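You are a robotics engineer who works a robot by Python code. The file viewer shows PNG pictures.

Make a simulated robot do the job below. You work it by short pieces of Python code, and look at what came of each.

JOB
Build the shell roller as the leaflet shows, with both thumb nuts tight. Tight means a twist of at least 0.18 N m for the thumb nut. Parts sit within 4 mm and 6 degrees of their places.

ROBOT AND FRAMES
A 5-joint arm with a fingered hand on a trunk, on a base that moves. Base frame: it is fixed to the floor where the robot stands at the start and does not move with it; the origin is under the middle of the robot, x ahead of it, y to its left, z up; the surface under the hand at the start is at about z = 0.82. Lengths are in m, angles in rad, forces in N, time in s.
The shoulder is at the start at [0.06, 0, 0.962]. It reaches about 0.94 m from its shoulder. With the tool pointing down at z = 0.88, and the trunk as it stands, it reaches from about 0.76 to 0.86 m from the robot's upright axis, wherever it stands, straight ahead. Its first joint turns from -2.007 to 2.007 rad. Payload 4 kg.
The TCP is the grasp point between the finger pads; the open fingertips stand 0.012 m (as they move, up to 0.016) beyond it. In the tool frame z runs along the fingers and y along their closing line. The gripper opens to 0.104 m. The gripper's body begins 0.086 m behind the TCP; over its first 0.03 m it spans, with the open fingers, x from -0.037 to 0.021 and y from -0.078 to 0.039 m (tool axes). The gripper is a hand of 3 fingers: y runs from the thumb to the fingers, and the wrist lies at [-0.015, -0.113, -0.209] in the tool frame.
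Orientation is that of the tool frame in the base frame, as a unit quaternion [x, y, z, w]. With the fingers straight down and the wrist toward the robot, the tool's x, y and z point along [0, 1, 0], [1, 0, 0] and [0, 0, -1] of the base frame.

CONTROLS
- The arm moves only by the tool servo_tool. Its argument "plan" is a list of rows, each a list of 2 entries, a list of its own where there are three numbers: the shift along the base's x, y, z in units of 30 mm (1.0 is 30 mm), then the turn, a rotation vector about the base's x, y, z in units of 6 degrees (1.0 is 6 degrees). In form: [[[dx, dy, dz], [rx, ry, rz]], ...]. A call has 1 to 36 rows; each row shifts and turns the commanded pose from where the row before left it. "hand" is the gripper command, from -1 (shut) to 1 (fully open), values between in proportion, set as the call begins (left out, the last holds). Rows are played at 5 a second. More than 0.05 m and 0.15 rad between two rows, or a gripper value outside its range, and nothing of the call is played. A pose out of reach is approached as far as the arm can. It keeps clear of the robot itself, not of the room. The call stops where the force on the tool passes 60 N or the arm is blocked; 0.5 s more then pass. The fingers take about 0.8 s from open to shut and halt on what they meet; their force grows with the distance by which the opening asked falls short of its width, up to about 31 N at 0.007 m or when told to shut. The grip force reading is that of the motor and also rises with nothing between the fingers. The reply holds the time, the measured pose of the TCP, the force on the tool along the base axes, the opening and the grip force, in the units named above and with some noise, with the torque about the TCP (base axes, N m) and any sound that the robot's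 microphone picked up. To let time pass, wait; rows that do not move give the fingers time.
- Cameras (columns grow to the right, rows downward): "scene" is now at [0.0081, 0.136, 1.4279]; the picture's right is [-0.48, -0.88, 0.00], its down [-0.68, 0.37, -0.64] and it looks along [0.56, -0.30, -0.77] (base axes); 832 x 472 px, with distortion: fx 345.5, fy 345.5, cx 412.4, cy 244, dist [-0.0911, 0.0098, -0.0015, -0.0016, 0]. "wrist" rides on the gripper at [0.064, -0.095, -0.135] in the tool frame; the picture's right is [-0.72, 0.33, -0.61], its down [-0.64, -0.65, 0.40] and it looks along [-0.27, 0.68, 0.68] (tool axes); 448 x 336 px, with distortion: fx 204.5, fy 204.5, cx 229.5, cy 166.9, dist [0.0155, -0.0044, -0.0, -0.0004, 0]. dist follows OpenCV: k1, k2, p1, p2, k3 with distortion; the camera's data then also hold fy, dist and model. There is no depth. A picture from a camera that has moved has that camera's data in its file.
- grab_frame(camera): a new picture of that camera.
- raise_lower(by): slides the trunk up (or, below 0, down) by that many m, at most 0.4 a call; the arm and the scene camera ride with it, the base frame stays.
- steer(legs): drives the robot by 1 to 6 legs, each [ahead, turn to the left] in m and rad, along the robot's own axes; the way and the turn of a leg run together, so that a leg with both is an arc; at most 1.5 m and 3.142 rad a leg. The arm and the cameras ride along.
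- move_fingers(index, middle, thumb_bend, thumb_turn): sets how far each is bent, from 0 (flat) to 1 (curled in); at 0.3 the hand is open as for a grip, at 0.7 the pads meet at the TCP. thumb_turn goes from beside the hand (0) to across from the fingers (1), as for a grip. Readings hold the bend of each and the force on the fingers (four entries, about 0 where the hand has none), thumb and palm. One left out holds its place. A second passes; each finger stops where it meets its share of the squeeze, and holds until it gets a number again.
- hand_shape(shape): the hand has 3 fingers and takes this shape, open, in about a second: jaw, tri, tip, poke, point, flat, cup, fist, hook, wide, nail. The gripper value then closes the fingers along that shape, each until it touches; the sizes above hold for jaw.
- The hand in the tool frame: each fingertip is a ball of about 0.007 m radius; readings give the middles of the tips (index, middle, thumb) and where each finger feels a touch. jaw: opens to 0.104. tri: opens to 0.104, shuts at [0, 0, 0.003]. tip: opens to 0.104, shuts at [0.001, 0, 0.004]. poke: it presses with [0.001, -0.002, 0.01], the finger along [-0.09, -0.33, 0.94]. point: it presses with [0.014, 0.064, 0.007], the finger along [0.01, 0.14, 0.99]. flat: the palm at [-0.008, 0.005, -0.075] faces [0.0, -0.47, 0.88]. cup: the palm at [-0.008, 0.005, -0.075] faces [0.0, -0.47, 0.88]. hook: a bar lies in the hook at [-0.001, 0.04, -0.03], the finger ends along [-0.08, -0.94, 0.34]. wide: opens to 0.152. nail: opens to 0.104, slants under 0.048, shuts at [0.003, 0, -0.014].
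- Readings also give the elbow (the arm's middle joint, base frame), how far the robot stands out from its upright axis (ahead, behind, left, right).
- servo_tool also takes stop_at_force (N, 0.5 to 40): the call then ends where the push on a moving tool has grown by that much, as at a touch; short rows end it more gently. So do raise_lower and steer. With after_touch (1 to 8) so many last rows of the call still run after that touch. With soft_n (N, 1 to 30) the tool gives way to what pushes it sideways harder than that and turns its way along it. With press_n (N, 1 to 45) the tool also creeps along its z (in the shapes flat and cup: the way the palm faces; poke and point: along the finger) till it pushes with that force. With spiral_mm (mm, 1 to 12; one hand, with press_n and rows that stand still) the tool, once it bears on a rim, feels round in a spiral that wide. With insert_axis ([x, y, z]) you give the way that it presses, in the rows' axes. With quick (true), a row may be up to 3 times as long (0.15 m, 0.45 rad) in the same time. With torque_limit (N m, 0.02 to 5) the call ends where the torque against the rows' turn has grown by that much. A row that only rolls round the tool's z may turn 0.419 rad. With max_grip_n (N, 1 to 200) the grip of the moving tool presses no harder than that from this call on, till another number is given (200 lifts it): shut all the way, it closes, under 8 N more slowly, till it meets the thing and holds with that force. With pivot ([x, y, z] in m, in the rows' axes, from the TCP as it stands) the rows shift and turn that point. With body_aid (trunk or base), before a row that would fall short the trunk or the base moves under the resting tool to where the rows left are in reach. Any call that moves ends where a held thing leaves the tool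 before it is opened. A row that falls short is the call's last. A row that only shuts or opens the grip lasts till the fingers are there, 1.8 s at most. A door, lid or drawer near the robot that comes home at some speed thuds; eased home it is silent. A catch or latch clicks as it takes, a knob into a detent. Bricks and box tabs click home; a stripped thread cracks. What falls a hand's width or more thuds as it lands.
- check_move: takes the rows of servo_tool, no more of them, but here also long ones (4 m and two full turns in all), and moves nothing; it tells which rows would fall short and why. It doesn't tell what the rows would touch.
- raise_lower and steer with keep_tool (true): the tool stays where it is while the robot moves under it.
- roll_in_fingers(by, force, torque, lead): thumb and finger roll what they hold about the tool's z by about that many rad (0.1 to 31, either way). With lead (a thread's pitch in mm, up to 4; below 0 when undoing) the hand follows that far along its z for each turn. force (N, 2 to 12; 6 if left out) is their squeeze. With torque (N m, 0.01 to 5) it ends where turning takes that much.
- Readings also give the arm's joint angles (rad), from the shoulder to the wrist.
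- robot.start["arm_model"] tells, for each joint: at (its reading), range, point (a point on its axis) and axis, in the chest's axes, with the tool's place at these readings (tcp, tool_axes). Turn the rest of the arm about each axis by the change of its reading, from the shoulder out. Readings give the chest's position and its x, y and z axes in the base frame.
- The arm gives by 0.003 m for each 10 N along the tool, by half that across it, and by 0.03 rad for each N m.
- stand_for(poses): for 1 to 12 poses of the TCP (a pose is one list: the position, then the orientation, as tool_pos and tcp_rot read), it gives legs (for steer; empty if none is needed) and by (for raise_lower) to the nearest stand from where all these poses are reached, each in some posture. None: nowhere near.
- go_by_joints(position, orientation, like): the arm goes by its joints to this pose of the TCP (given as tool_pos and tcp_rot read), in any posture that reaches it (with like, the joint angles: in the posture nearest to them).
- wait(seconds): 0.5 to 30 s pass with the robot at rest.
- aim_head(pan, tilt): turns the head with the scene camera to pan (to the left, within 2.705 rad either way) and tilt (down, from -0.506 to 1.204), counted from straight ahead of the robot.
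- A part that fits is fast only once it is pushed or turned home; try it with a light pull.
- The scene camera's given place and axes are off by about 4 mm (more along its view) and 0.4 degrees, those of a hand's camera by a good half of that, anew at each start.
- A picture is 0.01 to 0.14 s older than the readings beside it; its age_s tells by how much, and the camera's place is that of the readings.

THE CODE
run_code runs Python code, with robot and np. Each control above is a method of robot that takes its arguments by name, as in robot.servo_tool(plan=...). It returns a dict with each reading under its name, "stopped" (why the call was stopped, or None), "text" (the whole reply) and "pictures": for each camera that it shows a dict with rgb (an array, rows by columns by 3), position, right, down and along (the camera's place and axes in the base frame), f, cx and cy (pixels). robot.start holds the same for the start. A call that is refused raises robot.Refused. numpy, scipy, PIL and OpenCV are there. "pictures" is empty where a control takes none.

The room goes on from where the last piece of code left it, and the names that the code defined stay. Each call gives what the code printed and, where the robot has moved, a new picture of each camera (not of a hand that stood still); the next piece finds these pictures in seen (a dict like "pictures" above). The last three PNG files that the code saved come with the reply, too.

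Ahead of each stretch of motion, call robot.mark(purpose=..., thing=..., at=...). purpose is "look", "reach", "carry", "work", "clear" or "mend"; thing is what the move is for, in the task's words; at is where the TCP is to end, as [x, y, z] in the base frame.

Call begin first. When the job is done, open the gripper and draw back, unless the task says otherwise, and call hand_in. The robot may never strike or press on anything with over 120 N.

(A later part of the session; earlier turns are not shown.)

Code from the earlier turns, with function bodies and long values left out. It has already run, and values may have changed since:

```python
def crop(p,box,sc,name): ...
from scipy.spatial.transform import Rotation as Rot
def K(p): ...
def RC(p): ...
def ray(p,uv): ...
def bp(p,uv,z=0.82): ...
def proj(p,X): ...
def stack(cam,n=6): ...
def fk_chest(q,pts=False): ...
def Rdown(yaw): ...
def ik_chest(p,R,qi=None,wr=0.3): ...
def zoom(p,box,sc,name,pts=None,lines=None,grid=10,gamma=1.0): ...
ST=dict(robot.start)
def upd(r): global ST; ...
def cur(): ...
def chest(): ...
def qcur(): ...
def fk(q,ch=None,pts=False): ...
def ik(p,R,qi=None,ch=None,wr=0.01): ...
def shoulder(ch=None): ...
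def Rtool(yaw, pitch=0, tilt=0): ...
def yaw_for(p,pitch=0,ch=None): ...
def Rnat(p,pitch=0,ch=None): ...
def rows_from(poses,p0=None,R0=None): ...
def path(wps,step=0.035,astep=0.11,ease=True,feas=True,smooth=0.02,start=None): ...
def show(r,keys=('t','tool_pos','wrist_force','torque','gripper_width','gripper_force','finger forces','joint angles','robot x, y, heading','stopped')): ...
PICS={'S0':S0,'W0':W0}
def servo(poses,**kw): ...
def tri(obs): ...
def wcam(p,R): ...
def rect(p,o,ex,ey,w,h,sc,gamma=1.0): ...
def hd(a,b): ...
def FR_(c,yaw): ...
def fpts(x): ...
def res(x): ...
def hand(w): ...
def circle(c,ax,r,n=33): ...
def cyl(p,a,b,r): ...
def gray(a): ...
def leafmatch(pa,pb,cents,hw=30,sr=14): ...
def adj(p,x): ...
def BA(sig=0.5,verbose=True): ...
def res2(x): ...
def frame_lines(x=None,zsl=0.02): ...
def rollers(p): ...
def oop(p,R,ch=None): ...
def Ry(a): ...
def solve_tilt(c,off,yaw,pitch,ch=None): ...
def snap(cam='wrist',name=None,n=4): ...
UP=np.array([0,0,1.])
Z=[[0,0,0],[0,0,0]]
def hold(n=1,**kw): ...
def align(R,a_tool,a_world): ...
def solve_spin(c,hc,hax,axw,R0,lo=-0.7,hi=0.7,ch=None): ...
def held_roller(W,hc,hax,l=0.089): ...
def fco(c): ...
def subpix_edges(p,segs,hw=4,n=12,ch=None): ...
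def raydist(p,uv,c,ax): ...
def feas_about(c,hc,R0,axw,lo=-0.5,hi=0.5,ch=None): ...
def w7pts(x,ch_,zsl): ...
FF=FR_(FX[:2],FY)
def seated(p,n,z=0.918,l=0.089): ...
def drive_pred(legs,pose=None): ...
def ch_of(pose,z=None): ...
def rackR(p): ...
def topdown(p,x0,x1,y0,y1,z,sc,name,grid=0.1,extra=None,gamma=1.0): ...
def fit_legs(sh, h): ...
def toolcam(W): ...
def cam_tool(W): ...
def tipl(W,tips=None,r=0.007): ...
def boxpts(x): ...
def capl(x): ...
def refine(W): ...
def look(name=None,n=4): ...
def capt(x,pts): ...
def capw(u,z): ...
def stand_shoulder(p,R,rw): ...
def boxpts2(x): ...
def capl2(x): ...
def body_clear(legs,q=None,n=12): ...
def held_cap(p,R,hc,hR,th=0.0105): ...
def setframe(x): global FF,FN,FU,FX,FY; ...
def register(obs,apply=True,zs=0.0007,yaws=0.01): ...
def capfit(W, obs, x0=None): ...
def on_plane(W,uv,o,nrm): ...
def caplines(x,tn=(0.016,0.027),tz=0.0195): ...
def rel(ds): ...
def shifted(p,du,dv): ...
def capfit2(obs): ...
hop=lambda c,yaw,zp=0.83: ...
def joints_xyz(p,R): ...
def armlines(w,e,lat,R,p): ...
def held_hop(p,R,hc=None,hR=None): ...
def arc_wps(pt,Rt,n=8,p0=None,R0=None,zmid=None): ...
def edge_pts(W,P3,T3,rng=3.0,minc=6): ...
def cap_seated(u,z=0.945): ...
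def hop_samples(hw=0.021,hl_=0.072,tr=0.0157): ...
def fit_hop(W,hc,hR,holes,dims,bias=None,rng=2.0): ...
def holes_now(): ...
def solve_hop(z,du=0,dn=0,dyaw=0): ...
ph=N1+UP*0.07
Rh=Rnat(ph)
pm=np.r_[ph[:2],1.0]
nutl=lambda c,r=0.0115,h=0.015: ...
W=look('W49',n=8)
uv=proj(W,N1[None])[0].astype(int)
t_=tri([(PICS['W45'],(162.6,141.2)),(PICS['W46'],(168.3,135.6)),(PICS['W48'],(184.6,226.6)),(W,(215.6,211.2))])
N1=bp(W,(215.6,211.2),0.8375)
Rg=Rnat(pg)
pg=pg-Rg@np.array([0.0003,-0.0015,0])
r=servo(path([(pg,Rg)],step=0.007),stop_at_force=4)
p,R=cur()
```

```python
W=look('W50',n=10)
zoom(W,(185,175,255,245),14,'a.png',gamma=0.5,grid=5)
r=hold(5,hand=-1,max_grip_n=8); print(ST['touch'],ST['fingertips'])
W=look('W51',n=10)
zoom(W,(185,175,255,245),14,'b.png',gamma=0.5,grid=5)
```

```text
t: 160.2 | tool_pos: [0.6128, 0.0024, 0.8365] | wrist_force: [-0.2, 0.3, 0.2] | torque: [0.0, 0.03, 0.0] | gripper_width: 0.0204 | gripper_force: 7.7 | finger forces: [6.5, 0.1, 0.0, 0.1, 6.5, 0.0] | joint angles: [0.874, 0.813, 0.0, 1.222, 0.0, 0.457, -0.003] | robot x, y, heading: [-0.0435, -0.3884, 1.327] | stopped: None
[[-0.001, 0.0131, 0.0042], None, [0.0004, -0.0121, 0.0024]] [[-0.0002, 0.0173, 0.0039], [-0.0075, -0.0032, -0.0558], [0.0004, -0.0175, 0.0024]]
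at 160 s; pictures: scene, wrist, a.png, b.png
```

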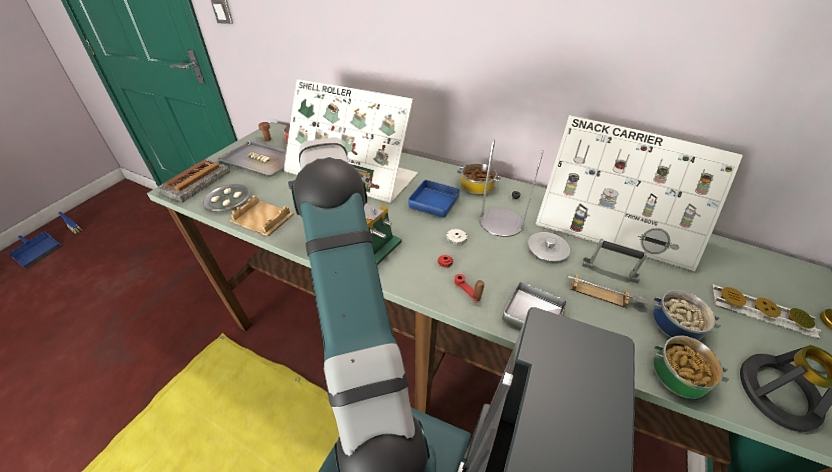

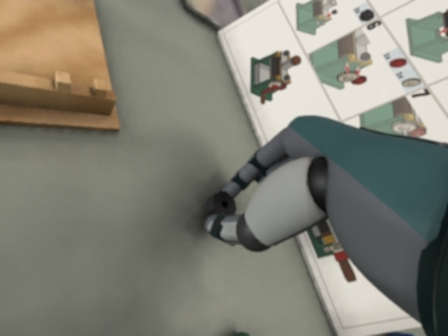

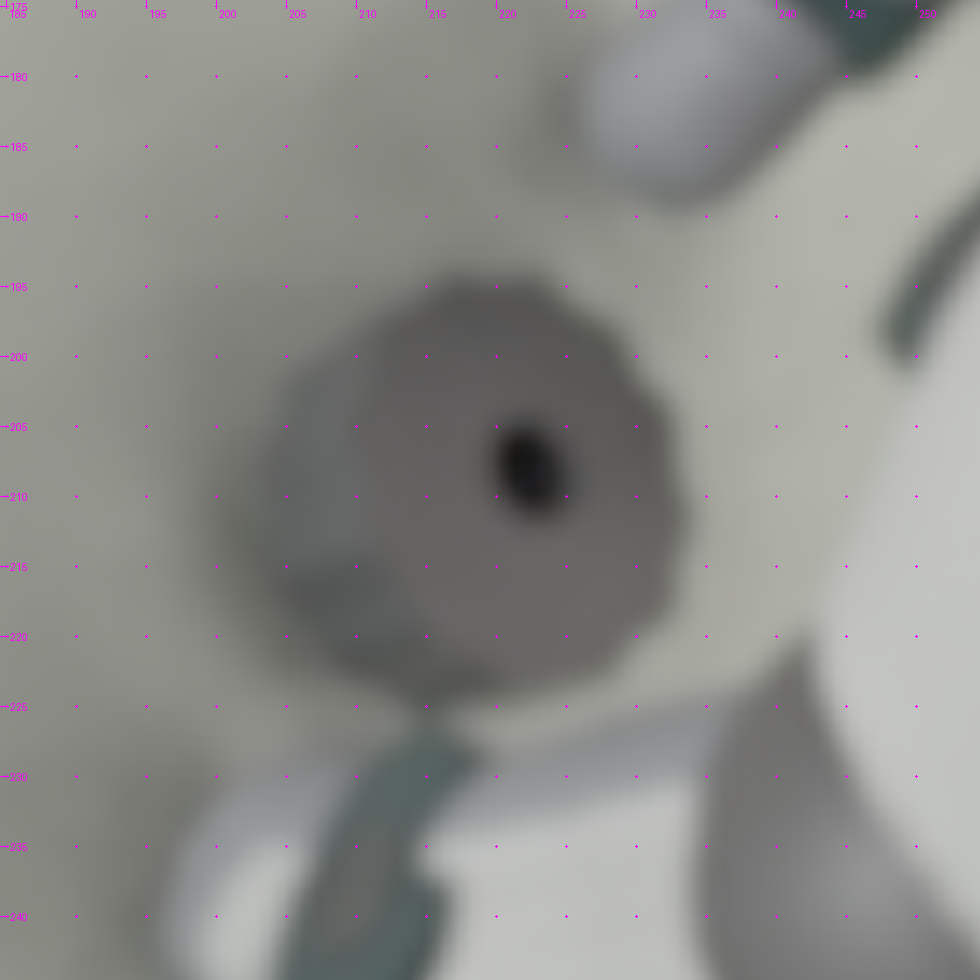

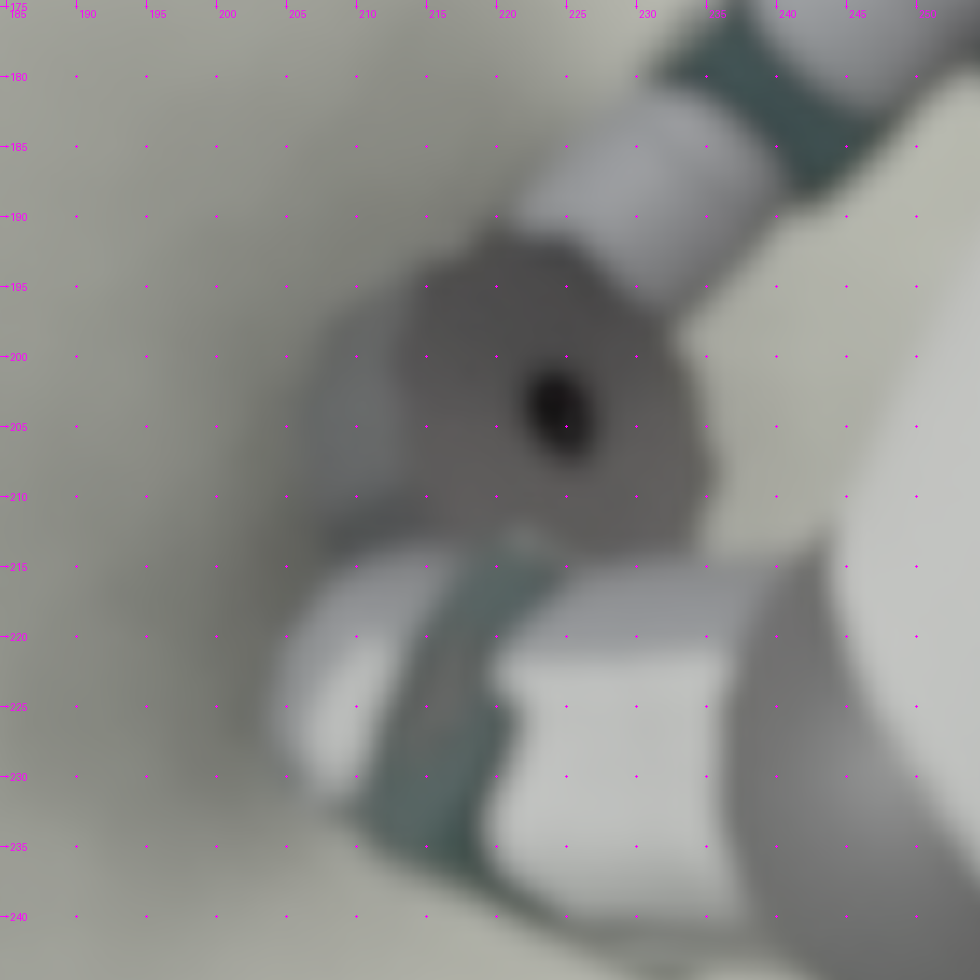

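```python
p,R=cur()
print(tri([(PICS['W45'],(162.6,141.2)),(PICS['W48'],(184.6,226.6)),(PICS['W49'],(215.6,211.2)),(PICS['W50'],(222.4,208.2))]))
for z in (0.836,0.838,0.84,0.842):
    print(z,np.round(R.T@(bp(W,(224.5,204.4),z)-p)*1000,2),np.round(R.T@(bp(PICS['W50'],(222.4,208.2),z)-p)*1000,2))
Nn=bp(W,(224.5,204.4),0.8395)
zoom(W,(185,175,255,245),14,'b.png',gamma=0.5,grid=5,lines=nutl(Nn,0.012,0.012)+[circle(Nn-UP*0.0185,UP,0.007)]+[circle(p+R@np.array(t),p+R@np.array(t)-W['position'],0.007) for t in (ST['fingertips'][0],ST['fingertips'][2])])
Nn=bp(PICS['W50'],(222.4,208.2),0.8395)
zoom(PICS['W50'],(185,175,255,245),14,'a.png',gamma=0.5,grid=5,lines=nutl(Nn,0.012,0.012)+[circle(Nn-UP*0.0185,UP,0.007)])
```

```text
(array([0.6098, 0.0022, 0.8396]), [[0.1, -0.0], [0.0, 0.4], [-0.3, -0.3], [0.0, -0.1]])
0.836 [-0.62  4.32  0.66] [-0.39 -0.01  0.65]
0.838 [ 0.35  2.87 -1.35] [ 0.57 -1.4  -1.36]
0.84 [ 1.31  1.41 -3.35] [ 1.52 -2.79 -3.37]
0.842 [ 2.27 -0.04 -5.36] [ 2.48 -4.18 -5.38]
at 160 s; pictures: b.png, a.png
```

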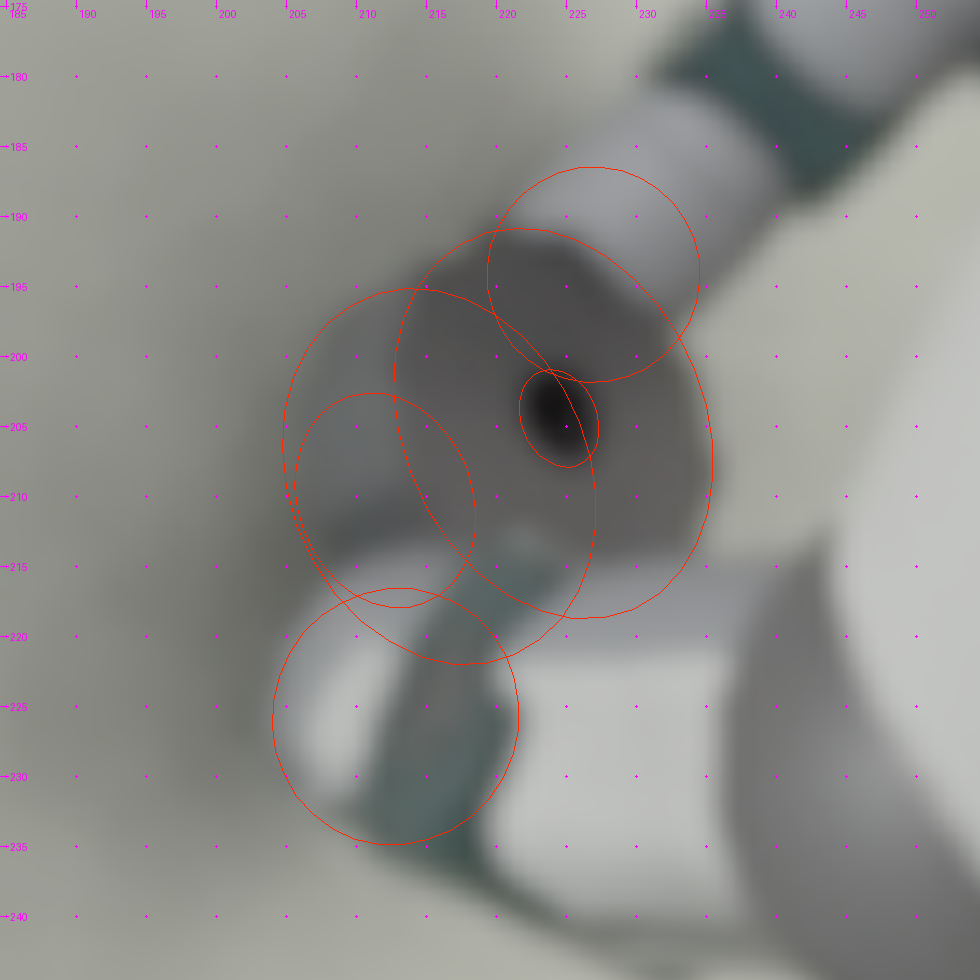

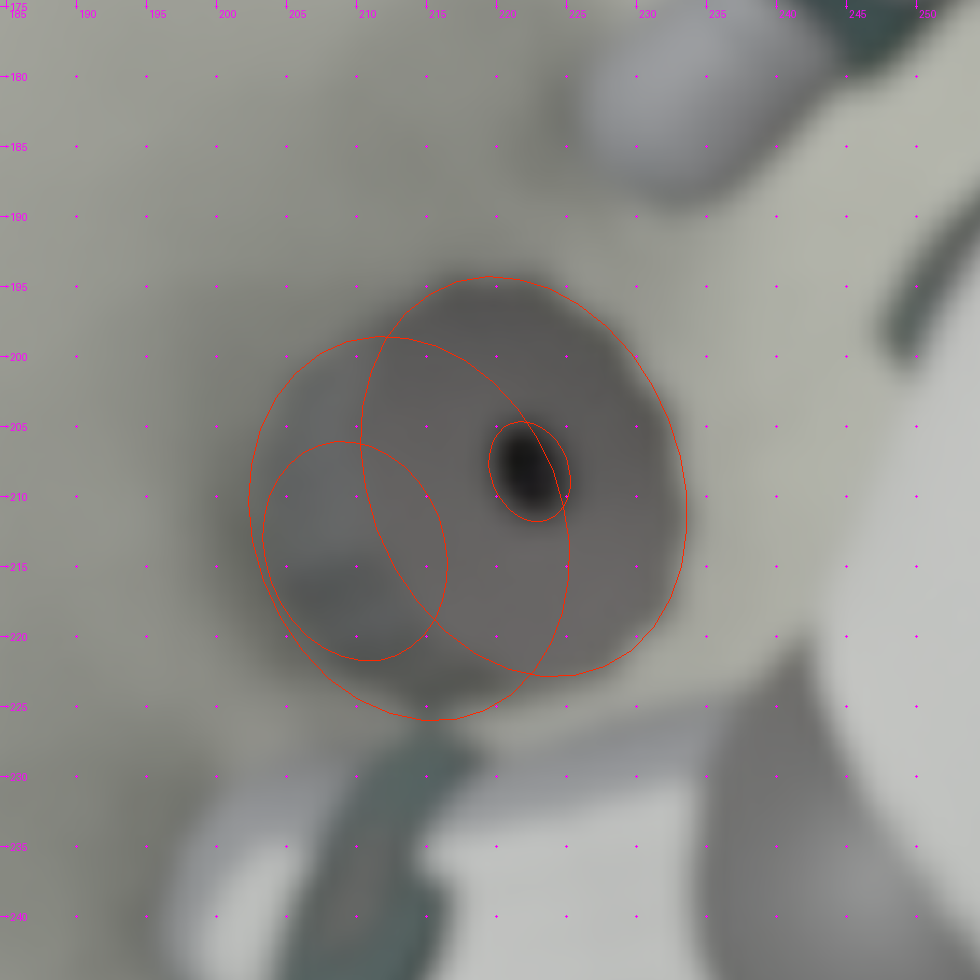

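```python
nc=np.array([0.0008,0.0012,-0.0029]); NH=0.0184
SR=FF(0.0614,0,0.9641)
def nut_pose(X,nc=None):
    nc_=globals()['nc'] if nc is None else nc
    R_=Rnat(X); p_=X+UP*NH-R_@nc_; R_=Rnat(p_); return p_,R_
pt,Rt=nut_pose(SR+UP*0.014)
robot.mark(purpose='carry',thing='first thumb nut',at=nut_pose(SR)[0].tolist())
p,R=cur()
a=np.r_[p[:2],0.98]; b=np.r_[p[:2]*0.75+pt[:2]*0.25,1.04]; c=np.r_[pt[:2],1.04]
r=servo(path([(a,Rnat(a)),(b,Rnat(b)),(c,Rt),(pt,Rt)],step=0.028,smooth=0.015))
W=look('W52',n=10); p,R=cur(); print(ST['touch'])
def held_nut(p,R):
    c=p+R@nc; z=R[:,2]; return [circle(c,z,0.012),circle(c+z*0.011,z,0.012),circle(c,z,0.0027),circle(c+z*NH,z,0.003)]
print(fco(p+R@(nc+[0,0,NH])))
zoom(W,(100,60,300,280),4.5,'a.png',gamma=0.7,lines=held_nut(p,R)+cap_seated(0.0614)+cap_seated(-0.0614)+frame_lines())
zoom(W,(175,175,255,245),13,'b.png',gamma=0.6,grid=5)
```

```text
t: 164.2 | tool_pos: [0.4568, -0.1906, 0.9912] | wrist_force: [0.0, 0.1, -0.1] | torque: [0.03, 0.03, 0.01] | gripper_width: 0.0191 | gripper_force: 8.3 | finger forces: [6.7, 0.1, 0.0, 0.0, 6.7, 0.0] | joint angles: [1.082, 0.033, 0.0, 1.929, 0.0, 0.539, 0.0] | robot x, y, heading: [-0.0435, -0.3884, 1.327] | stopped: None
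  err [ 0.1903 -0.3406 -2.4   ] [0.0528 0.2519 0.0486]
[[-0.001, 0.0135, 0.0043], None, [0.0009, -0.0116, 0.003]]
[0.0617 0.0008 0.9759]
at 164 s; pictures: scene, wrist, a.png, b.png
```

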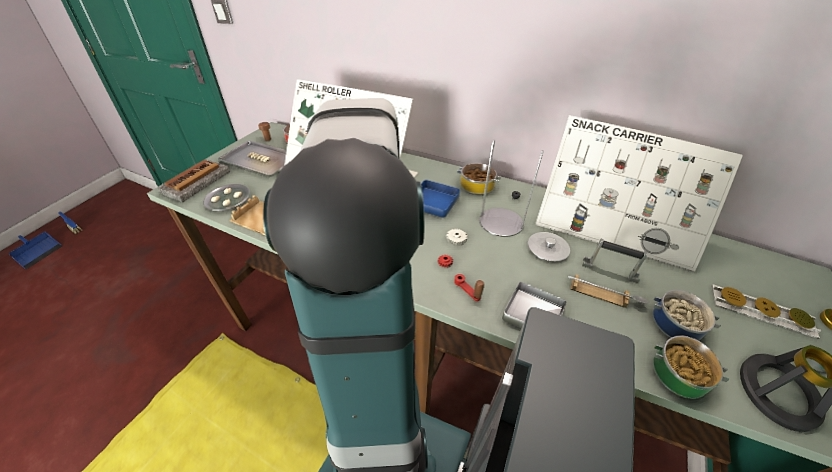

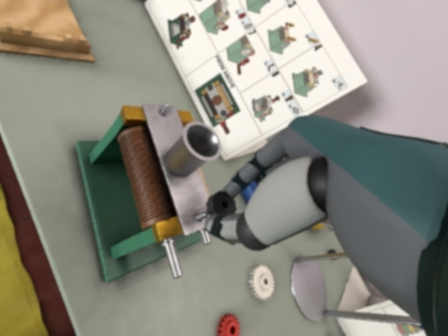

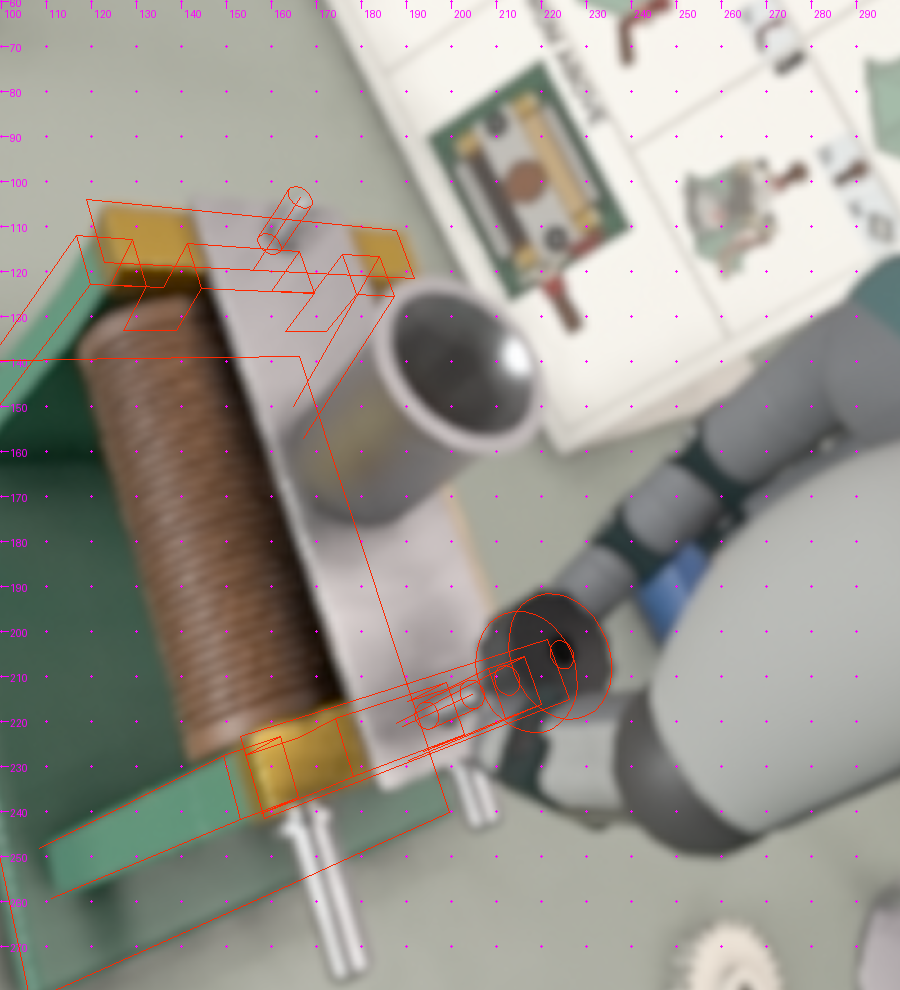

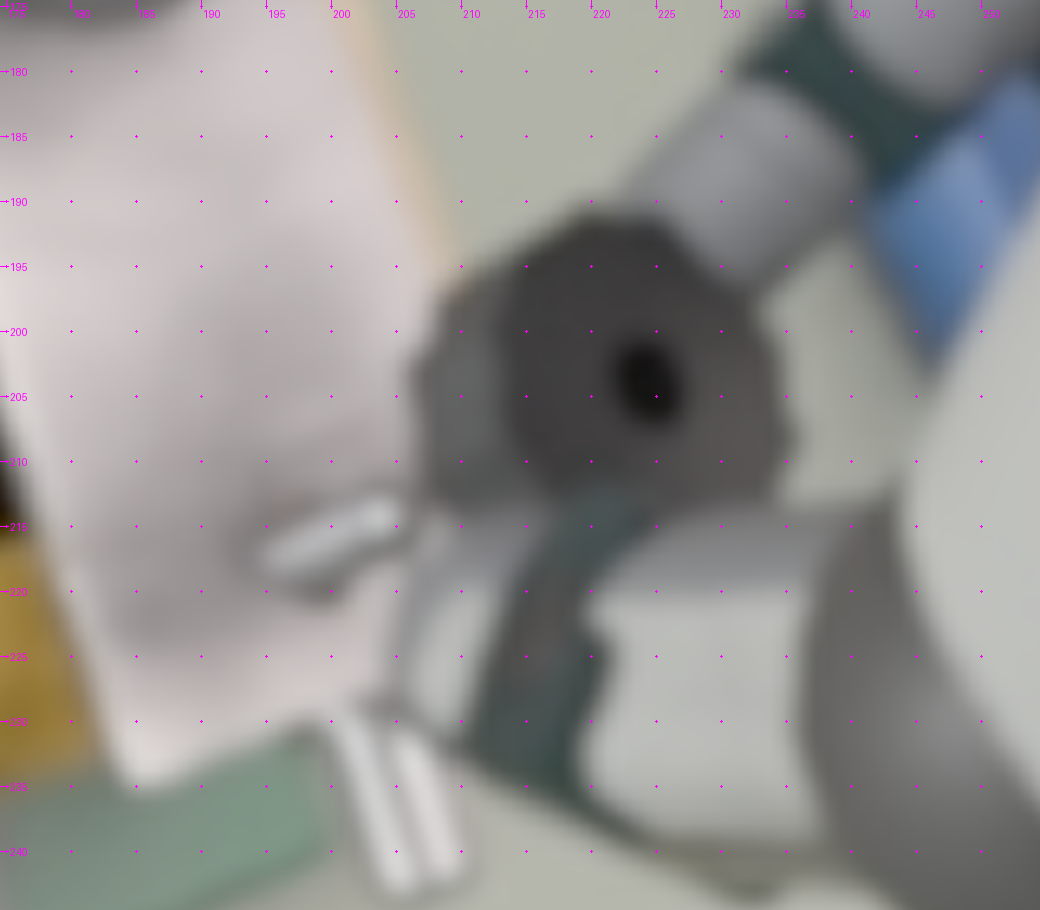

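```python
def in_tool(W,uv,zt):
    p,R=W['tool']; X=on_plane(W,uv,p+R[:,2]*zt,R[:,2]); return R.T@(X-p)
for zt in (-0.002,-0.003,-0.004): print(np.round(in_tool(W,(224.4,204.0),zt)*1000,2))
for uv,z in [((197.2,217.7),0.948),((204.0,214.6),0.9641)]:
    X=bp(W,uv,z); print(fco(X),np.round(R.T@(X-p)*1000,2))
print(tri([(W,(197.2,217.7)),(PICS['W47'],(218.6,288.0))]), fco(tri([(W,(197.2,217.7)),(PICS['W47'],(218.6,288.0))])[0]))
print(np.round(R.T@(SR-p)*1000,2))
zoom(W,(185,195,225,235),24,'b.png',gamma=1.0,grid=5,lines=cap_seated(0.0614,0.948)[1:]+held_nut(p,R))
```

```text
[ 0.9   2.65 -2.  ]
[ 1.38  1.92 -3.  ]
[ 1.86  1.19 -4.  ]
[0.0616 0.0014 0.948 ] [ 0.5   1.81 43.36]
[ 0.0618 -0.0009  0.9641] [ 1.75 -0.16 27.27]
(array([ 0.4568, -0.1891,  0.9521]), [[0.4, -0.3], [-0.4, 0.3]]) [ 0.0617 -0.0008  0.9521]
[ 1.52  0.8  27.27]
at 164 s; pictures: b.png
```

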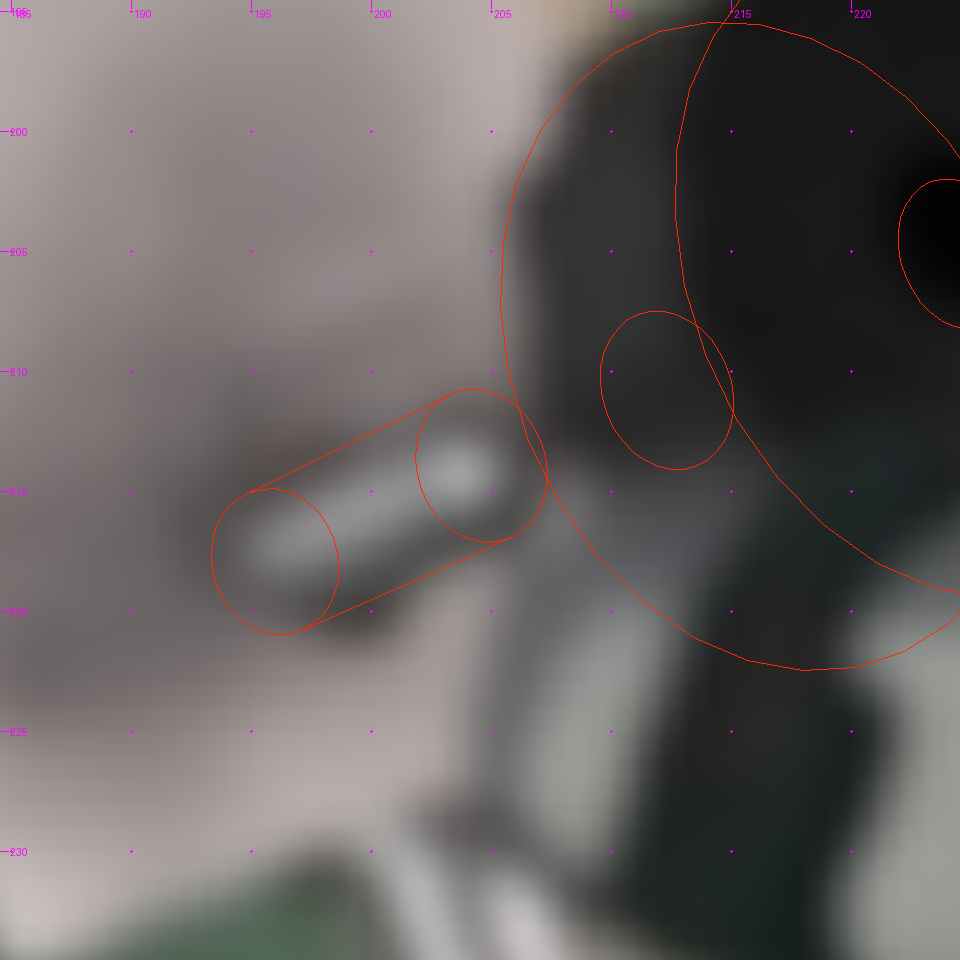

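```python
nc=np.array([0.0011,0.0016,-0.003])
p1,R1=nut_pose(SR+UP*0.008)
ps=[(p1-UP*d,R1) for d in np.arange(0,0.0181,0.002)]
r=servo(ps,stop_at_force=2.5)
W=look('W53',n=10); p,R=cur(); print(ST['touch'],fco(p+R@(nc+[0,0,NH])))
zoom(W,(175,175,255,245),13,'b.png',gamma=0.6,grid=5,lines=cap_seated(0.0614,0.948)[1:]+held_nut(p,R))
```

```text
t: 166.6 | tool_pos: [0.4549, -0.1894, 0.9789] | wrist_force: [0.0, 0.3, 0.2] | torque: [-0.01, 0.02, -0.02] | gripper_width: 0.0201 | gripper_force: 8.0 | finger forces: [7.0, 0.0, 0.0, 0.0, 7.0, 0.1] | joint angles: [1.08, 0.04, 0.0, 1.963, 0.0, 0.487, 0.002] | robot x, y, heading: [-0.0435, -0.3884, 1.327] | stopped: stopped in row 9: the force on the tool changed by as much as was asked; the commanded pose now lies on the row's line, as far along as the tool got
  err [-1.3959  1.2487  9.4   ] [ 0.1807 -0.1408 -0.0064]
[[-0.0007, 0.0133, 0.0036], None, [0.0014, -0.0121, 0.003]] [ 0.0609 -0.001   0.9635]
at 167 s; pictures: scene, wrist, b.png
```

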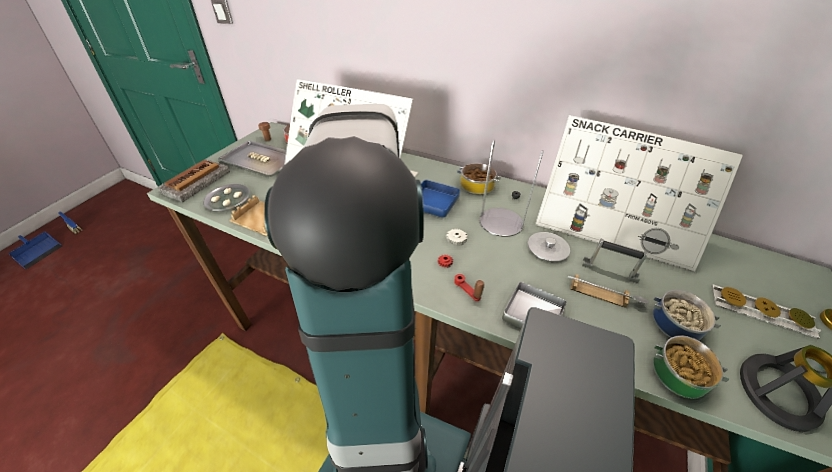

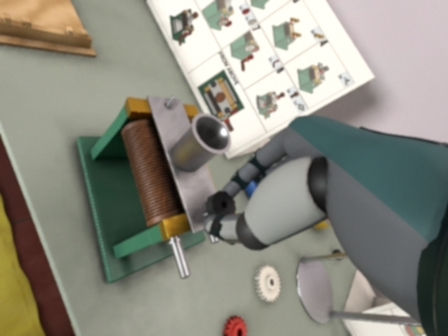

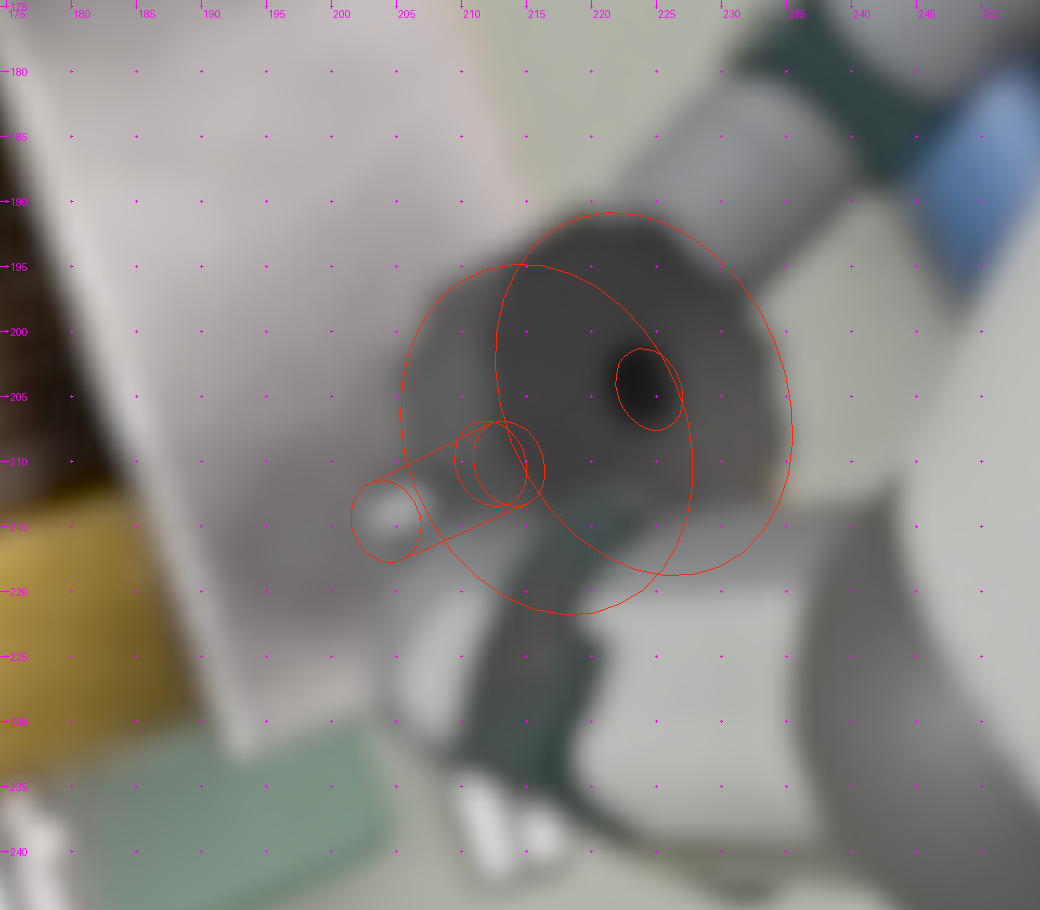

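```python
robot.mark(purpose='work',thing='first thumb nut',at=(p-UP*0.016).tolist())
r=upd(robot.servo_tool(plan=[Z]*5,press_n=4,spiral_mm=3,max_grip_n=12)); show(r); print(r['text'][-700:])
W=look('W54',n=10); p,R=cur(); print(ST['touch'],fco(p+R@(nc+[0,0,NH])))
zoom(W,(175,175,255,245),13,'b.png',gamma=0.6,grid=5,lines=cap_seated(0.0614,0.948)[1:]+held_nut(p,R))
```

```text
t: 172.3 | tool_pos: [0.4582, -0.1903, 0.9665] | wrist_force: [0.1, -1.0, 0.6] | torque: [-0.03, 0.0, 0.04] | gripper_width: 0.02 | gripper_force: 12.0 | finger forces: [10.9, 0.0, 0.1, 0.0, 11.0, 0.1] | joint angles: [1.084, 0.054, 0.0, 1.983, 0.0, 0.454, -0.002] | robot x, y, heading: [-0.0435, -0.3884, 1.327] | stopped: stopped in row 5: it sank and bears again, or is held from two sides; the commanded pose is now the measured one
0179, 0.0024]]
touch: [[-0.0002, 0.012, 0.0036], -, [0.0009, -0.0112, 0.0026]]
joint angles: [1.084, 0.054, 0.0, 1.983, 0.0, 0.454, -0.002]
elbow: [0.025, -0.3142, 1.2983]
joints allow a turn about the tool's z of: [0.0, 0.0]
the tool went since the first touch: [0.0012, -0.0018, -0.0104]
trunk travel left (down, up): [-0.475, 0.515]
robot x, y, heading: [-0.0435, -0.3884, 1.327]
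stands out: [0.347, 0.286, 0.326, 0.485]
chest position: [-0.0418, -0.3864, 0.9639]
chest axes: [[0.2395, 0.9709, 0.0001], [-0.9709, 0.2395, 0.0001], [0.0001, -0.0001, 1.0]]
head pan, tilt: [-1.152, 0.75]
stopped in row 5: it sank and bears again, or is held from two sides; the commanded pose is now the measured one
[[-0.0002, 0.012, 0.0036], None, [0.0009, -0.0112, 0.0026]] [0.0617 0.0024 0.9515]
at 172 s; pictures: scene, wrist, b.png
```

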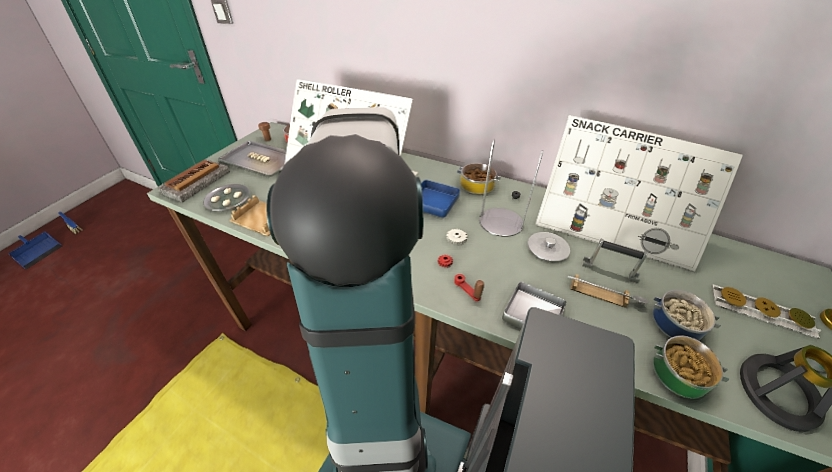

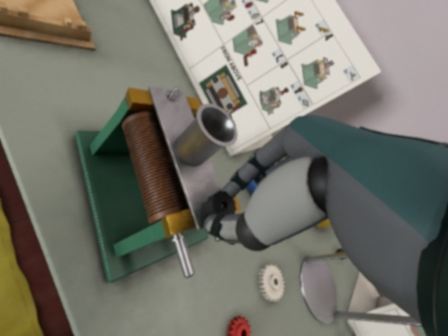

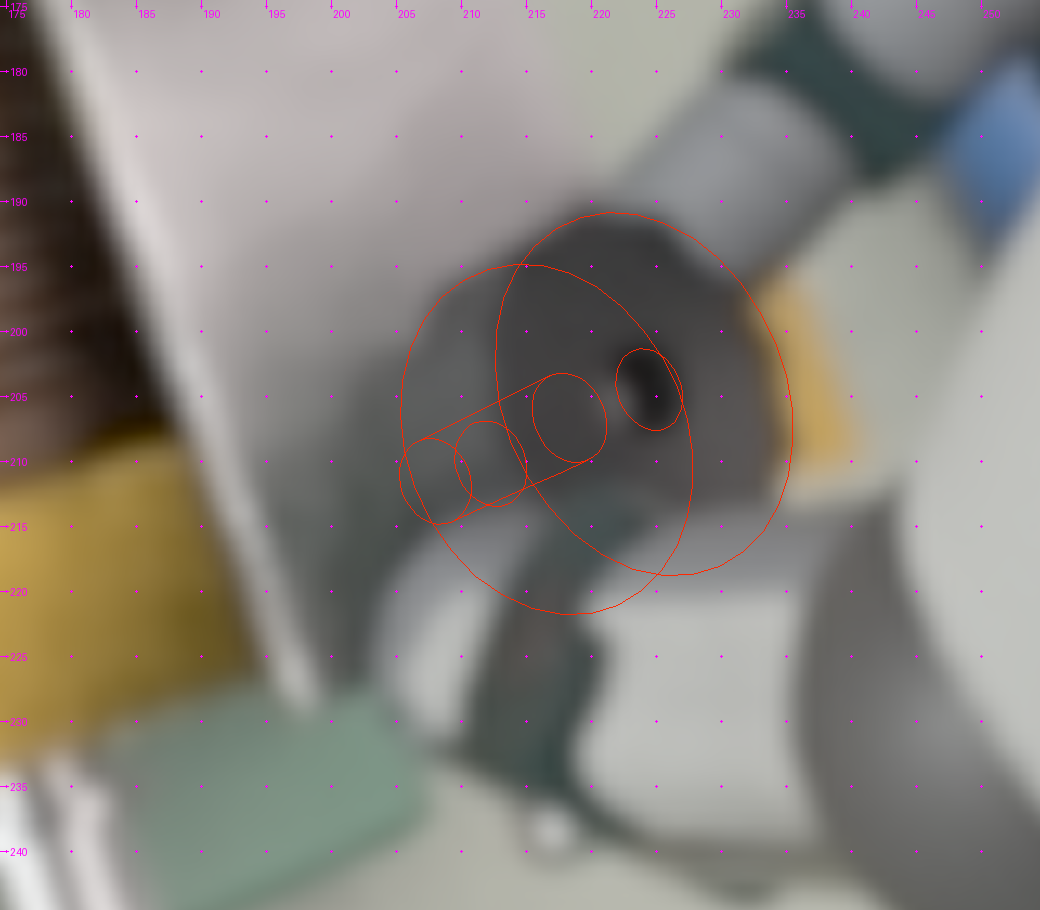

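```python
r=upd(robot.roll_in_fingers(by=31,force=9,torque=0.25,lead=1.0)); show(r); print(r['text'])
W=look('W55',n=10); p,R=cur(); print(ST['touch'],fco(p+R@(nc+[0,0,NH])))
zoom(W,(175,175,255,245),13,'b.png',gamma=0.6,grid=5,lines=cap_seated(0.0614,0.948)[1:]+held_nut(p,R))
```

```text
t: 234.0 | tool_pos: [0.4577, -0.1906, 0.9632] | wrist_force: [-1.0, -1.2, 0.6] | torque: [0.04, 0.01, -0.02] | gripper_width: 0.0199 | gripper_force: 9.2 | finger forces: [8.6, 0.1, 0.1, 0.0, 9.6, 0.0] | joint angles: [1.082, 0.058, 0.0, 1.988, 0.0, 0.445, -0.002] | robot x, y, heading: [-0.0435, -0.3884, 1.327] | stopped: the wrist has no room to roll
t: 234.0
tool_pos: [0.4577, -0.1906, 0.9632]
tcp_rot: [0.616, 0.788, 0.002, 0.0]
wrist_force: [-1.0, -1.2, 0.6]
mean force: [-0.62, -0.36, 0.01]
torque: [0.04, 0.01, -0.02]
gripper_width: 0.0199
gripper_force: 9.2
shape: tip
bend: [0.62, 1.0, 0.62, 1.0]
finger forces: [8.6, 0.1, 0.1, 0.0, 9.6, 0.0]
fingertips: [[-0.0002, 0.017, 0.004], [-0.0084, -0.0024, -0.0581], [0.0001, -0.0172, 0.0024]]
touch: [[0.0002, 0.0113, 0.0045], -, [-0.0002, -0.0132, 0.003]]
joint angles: [1.082, 0.058, 0.0, 1.988, 0.0, 0.445, -0.002]
elbow: [0.0289, -0.3132, 1.2992]
trunk travel left (down, up): [-0.475, 0.515]
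robot x, y, heading: [-0.0435, -0.3884, 1.327]
stands out: [0.348, 0.286, 0.326, 0.485]
chest position: [-0.0418, -0.3864, 0.9639]
chest axes: [[0.2395, 0.9709, 0.0], [-0.9709, 0.2395, 0.0], [0.0, 0.0, 1.0]]
head pan, tilt: [-1.152, 0.75]
fingers rolled: 20.769
strokes: 28
stopped: the wrist has no room to roll
[[0.0002, 0.0113, 0.0045], None, [-0.0002, -0.0132, 0.003]] [0.0608 0.002  0.948 ]
at 234 s; pictures: scene, wrist, b.png
```

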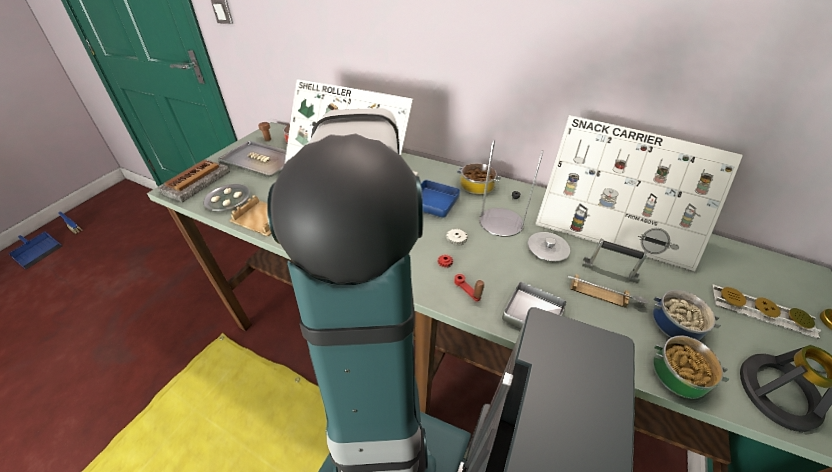

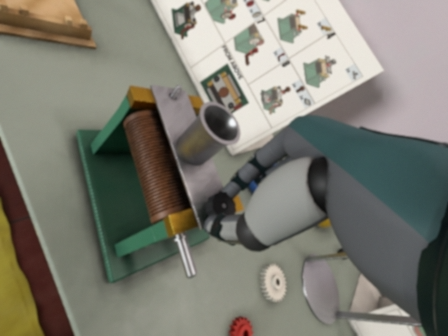

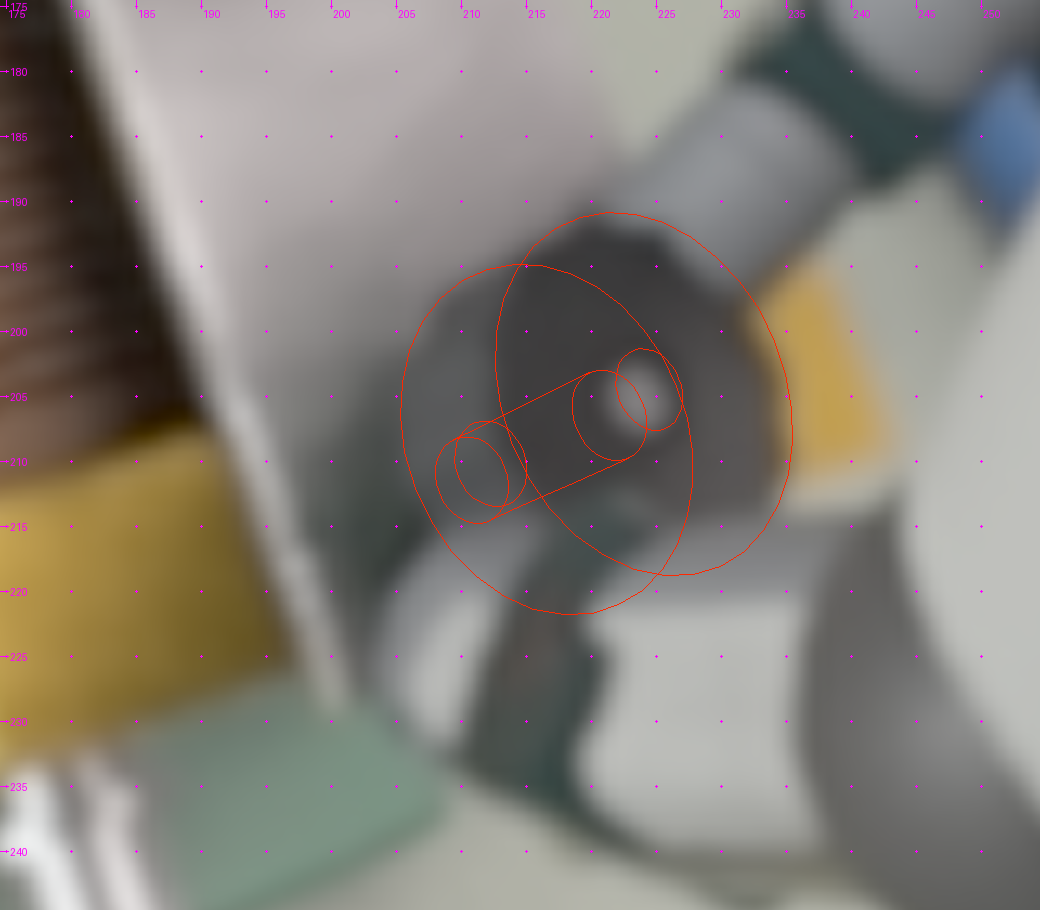

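```python
r=hold(4,hand=-1,max_grip_n=200); print(ST['touch'],ST['mean force'])
def twist_poses(dpsi,step=2.0):
    p,R=cur(); t=[np.array(a) for a in ST['touch'] if a is not None]; off=(t[0]+t[-1])/2; off[0]=0; c=p+R@off
    out=[]; 
    for a in np.radians(np.arange(step,dpsi+1e-6,step)):
        R0=Rot.from_rotvec([0,0,-a]).as_matrix()@R
        p2,R2,tt=feas_about(c,off,R0,R0[:,1],lo=-0.9,hi=0.9); out.append((p2,R2))
    return out
ps=twist_poses(24); print(np.degrees(Rot.from_matrix(cur()[1].T@ps[-1][1]).as_rotvec()))
r=servo(ps,torque_limit=0.22)
print(ST['touch'],ST['fingertips'])
W=look('W56',n=6)
zoom(W,(175,175,255,245),13,'b.png',gamma=0.6,grid=5)
```

```text
t: 234.9 | tool_pos: [0.4573, -0.1907, 0.9632] | wrist_force: [-3.0, 0.1, -0.3] | torque: [0.04, 0.0, 0.0] | gripper_width: 0.0163 | gripper_force: 31.4 | finger forces: [28.3, 0.1, 0.0, 0.1, 30.7, 0.0] | joint angles: [1.082, 0.058, 0.0, 1.99, 0.0, 0.445, -0.002] | robot x, y, heading: [-0.0435, -0.3884, 1.327] | stopped: None
[[0.0002, 0.0126, 0.0043], None, [0.0002, -0.0122, 0.0033]] [-1.65, -1.05, 0.1]
[-3.826  17.6214 23.7904]
t: 239.7 | tool_pos: [0.4557, -0.1909, 0.9617] | wrist_force: [1.5, -6.6, 0.7] | torque: [-0.08, -0.06, 0.24] | gripper_width: 0.0158 | gripper_force: 30.3 | finger forces: [32.2, 0.0, 0.0, 0.1, 32.0, 0.0] | joint angles: [1.11, 0.012, 0.0, 2.084, 0.0, 0.335, 0.483] | robot x, y, heading: [-0.0435, -0.3885, 1.327] | stopped: stopped in row 12: the torque grew by the amount asked; the commanded pose is now the measured one
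  err [-1.3898  0.8655 -1.3109] [-0.4026  0.14    0.7118]
[[-0.0003, 0.0134, 0.0042], None, [0.0, -0.0118, 0.0029]] [[0.001, 0.0164, 0.0038], [-0.0093, -0.0036, -0.0593], [-0.0011, -0.0162, 0.0028]]
at 240 s; pictures: scene, wrist, b.png
```

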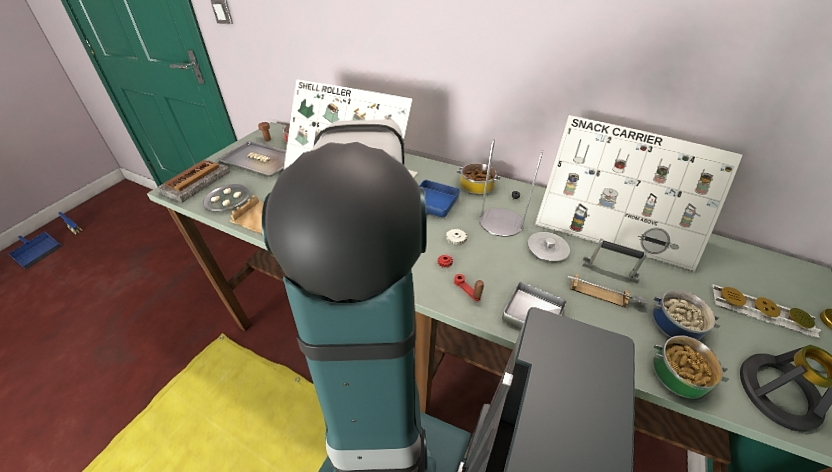

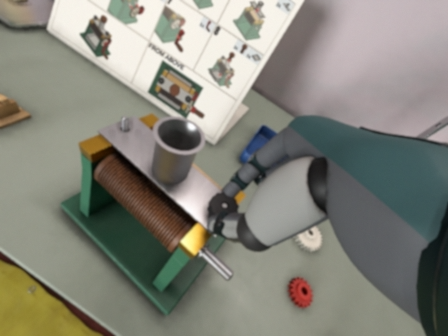

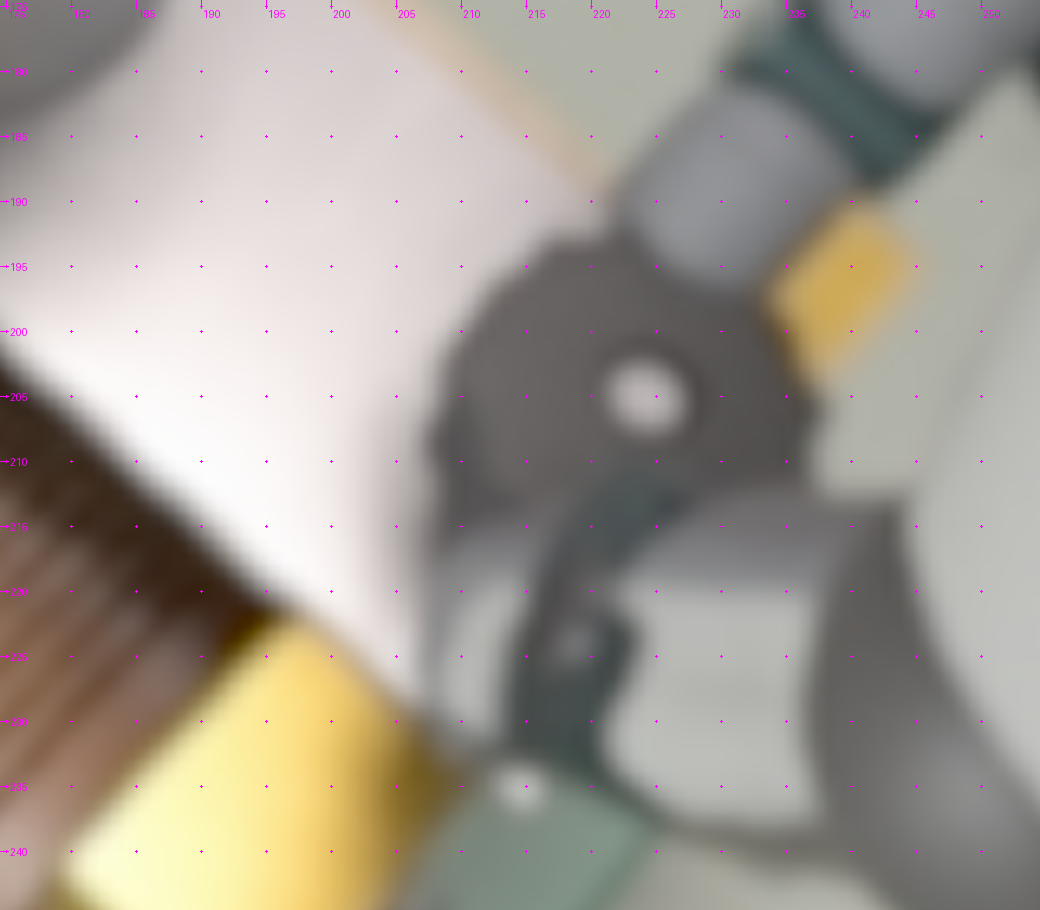

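```python
Ts=[]
for i in range(4):
    r=upd(robot.wait(seconds=0.5)); Ts.append(r['torque']+r['wrist_force'])
print(np.array(Ts)); print(np.mean(Ts,0))
```

```text
[[-0.08 -0.02  0.26 -0.8  -6.3  -0.5 ]
 [-0.05 -0.03  0.25  0.3  -6.4   0.  ]
 [-0.04 -0.03  0.23  0.6  -6.5  -0.4 ]
 [-0.05 -0.04  0.26  1.3  -7.2   0.  ]]
[-0.055 -0.03   0.25   0.35  -6.6   -0.225]
at 242 s; pictures: scene, wrist
```

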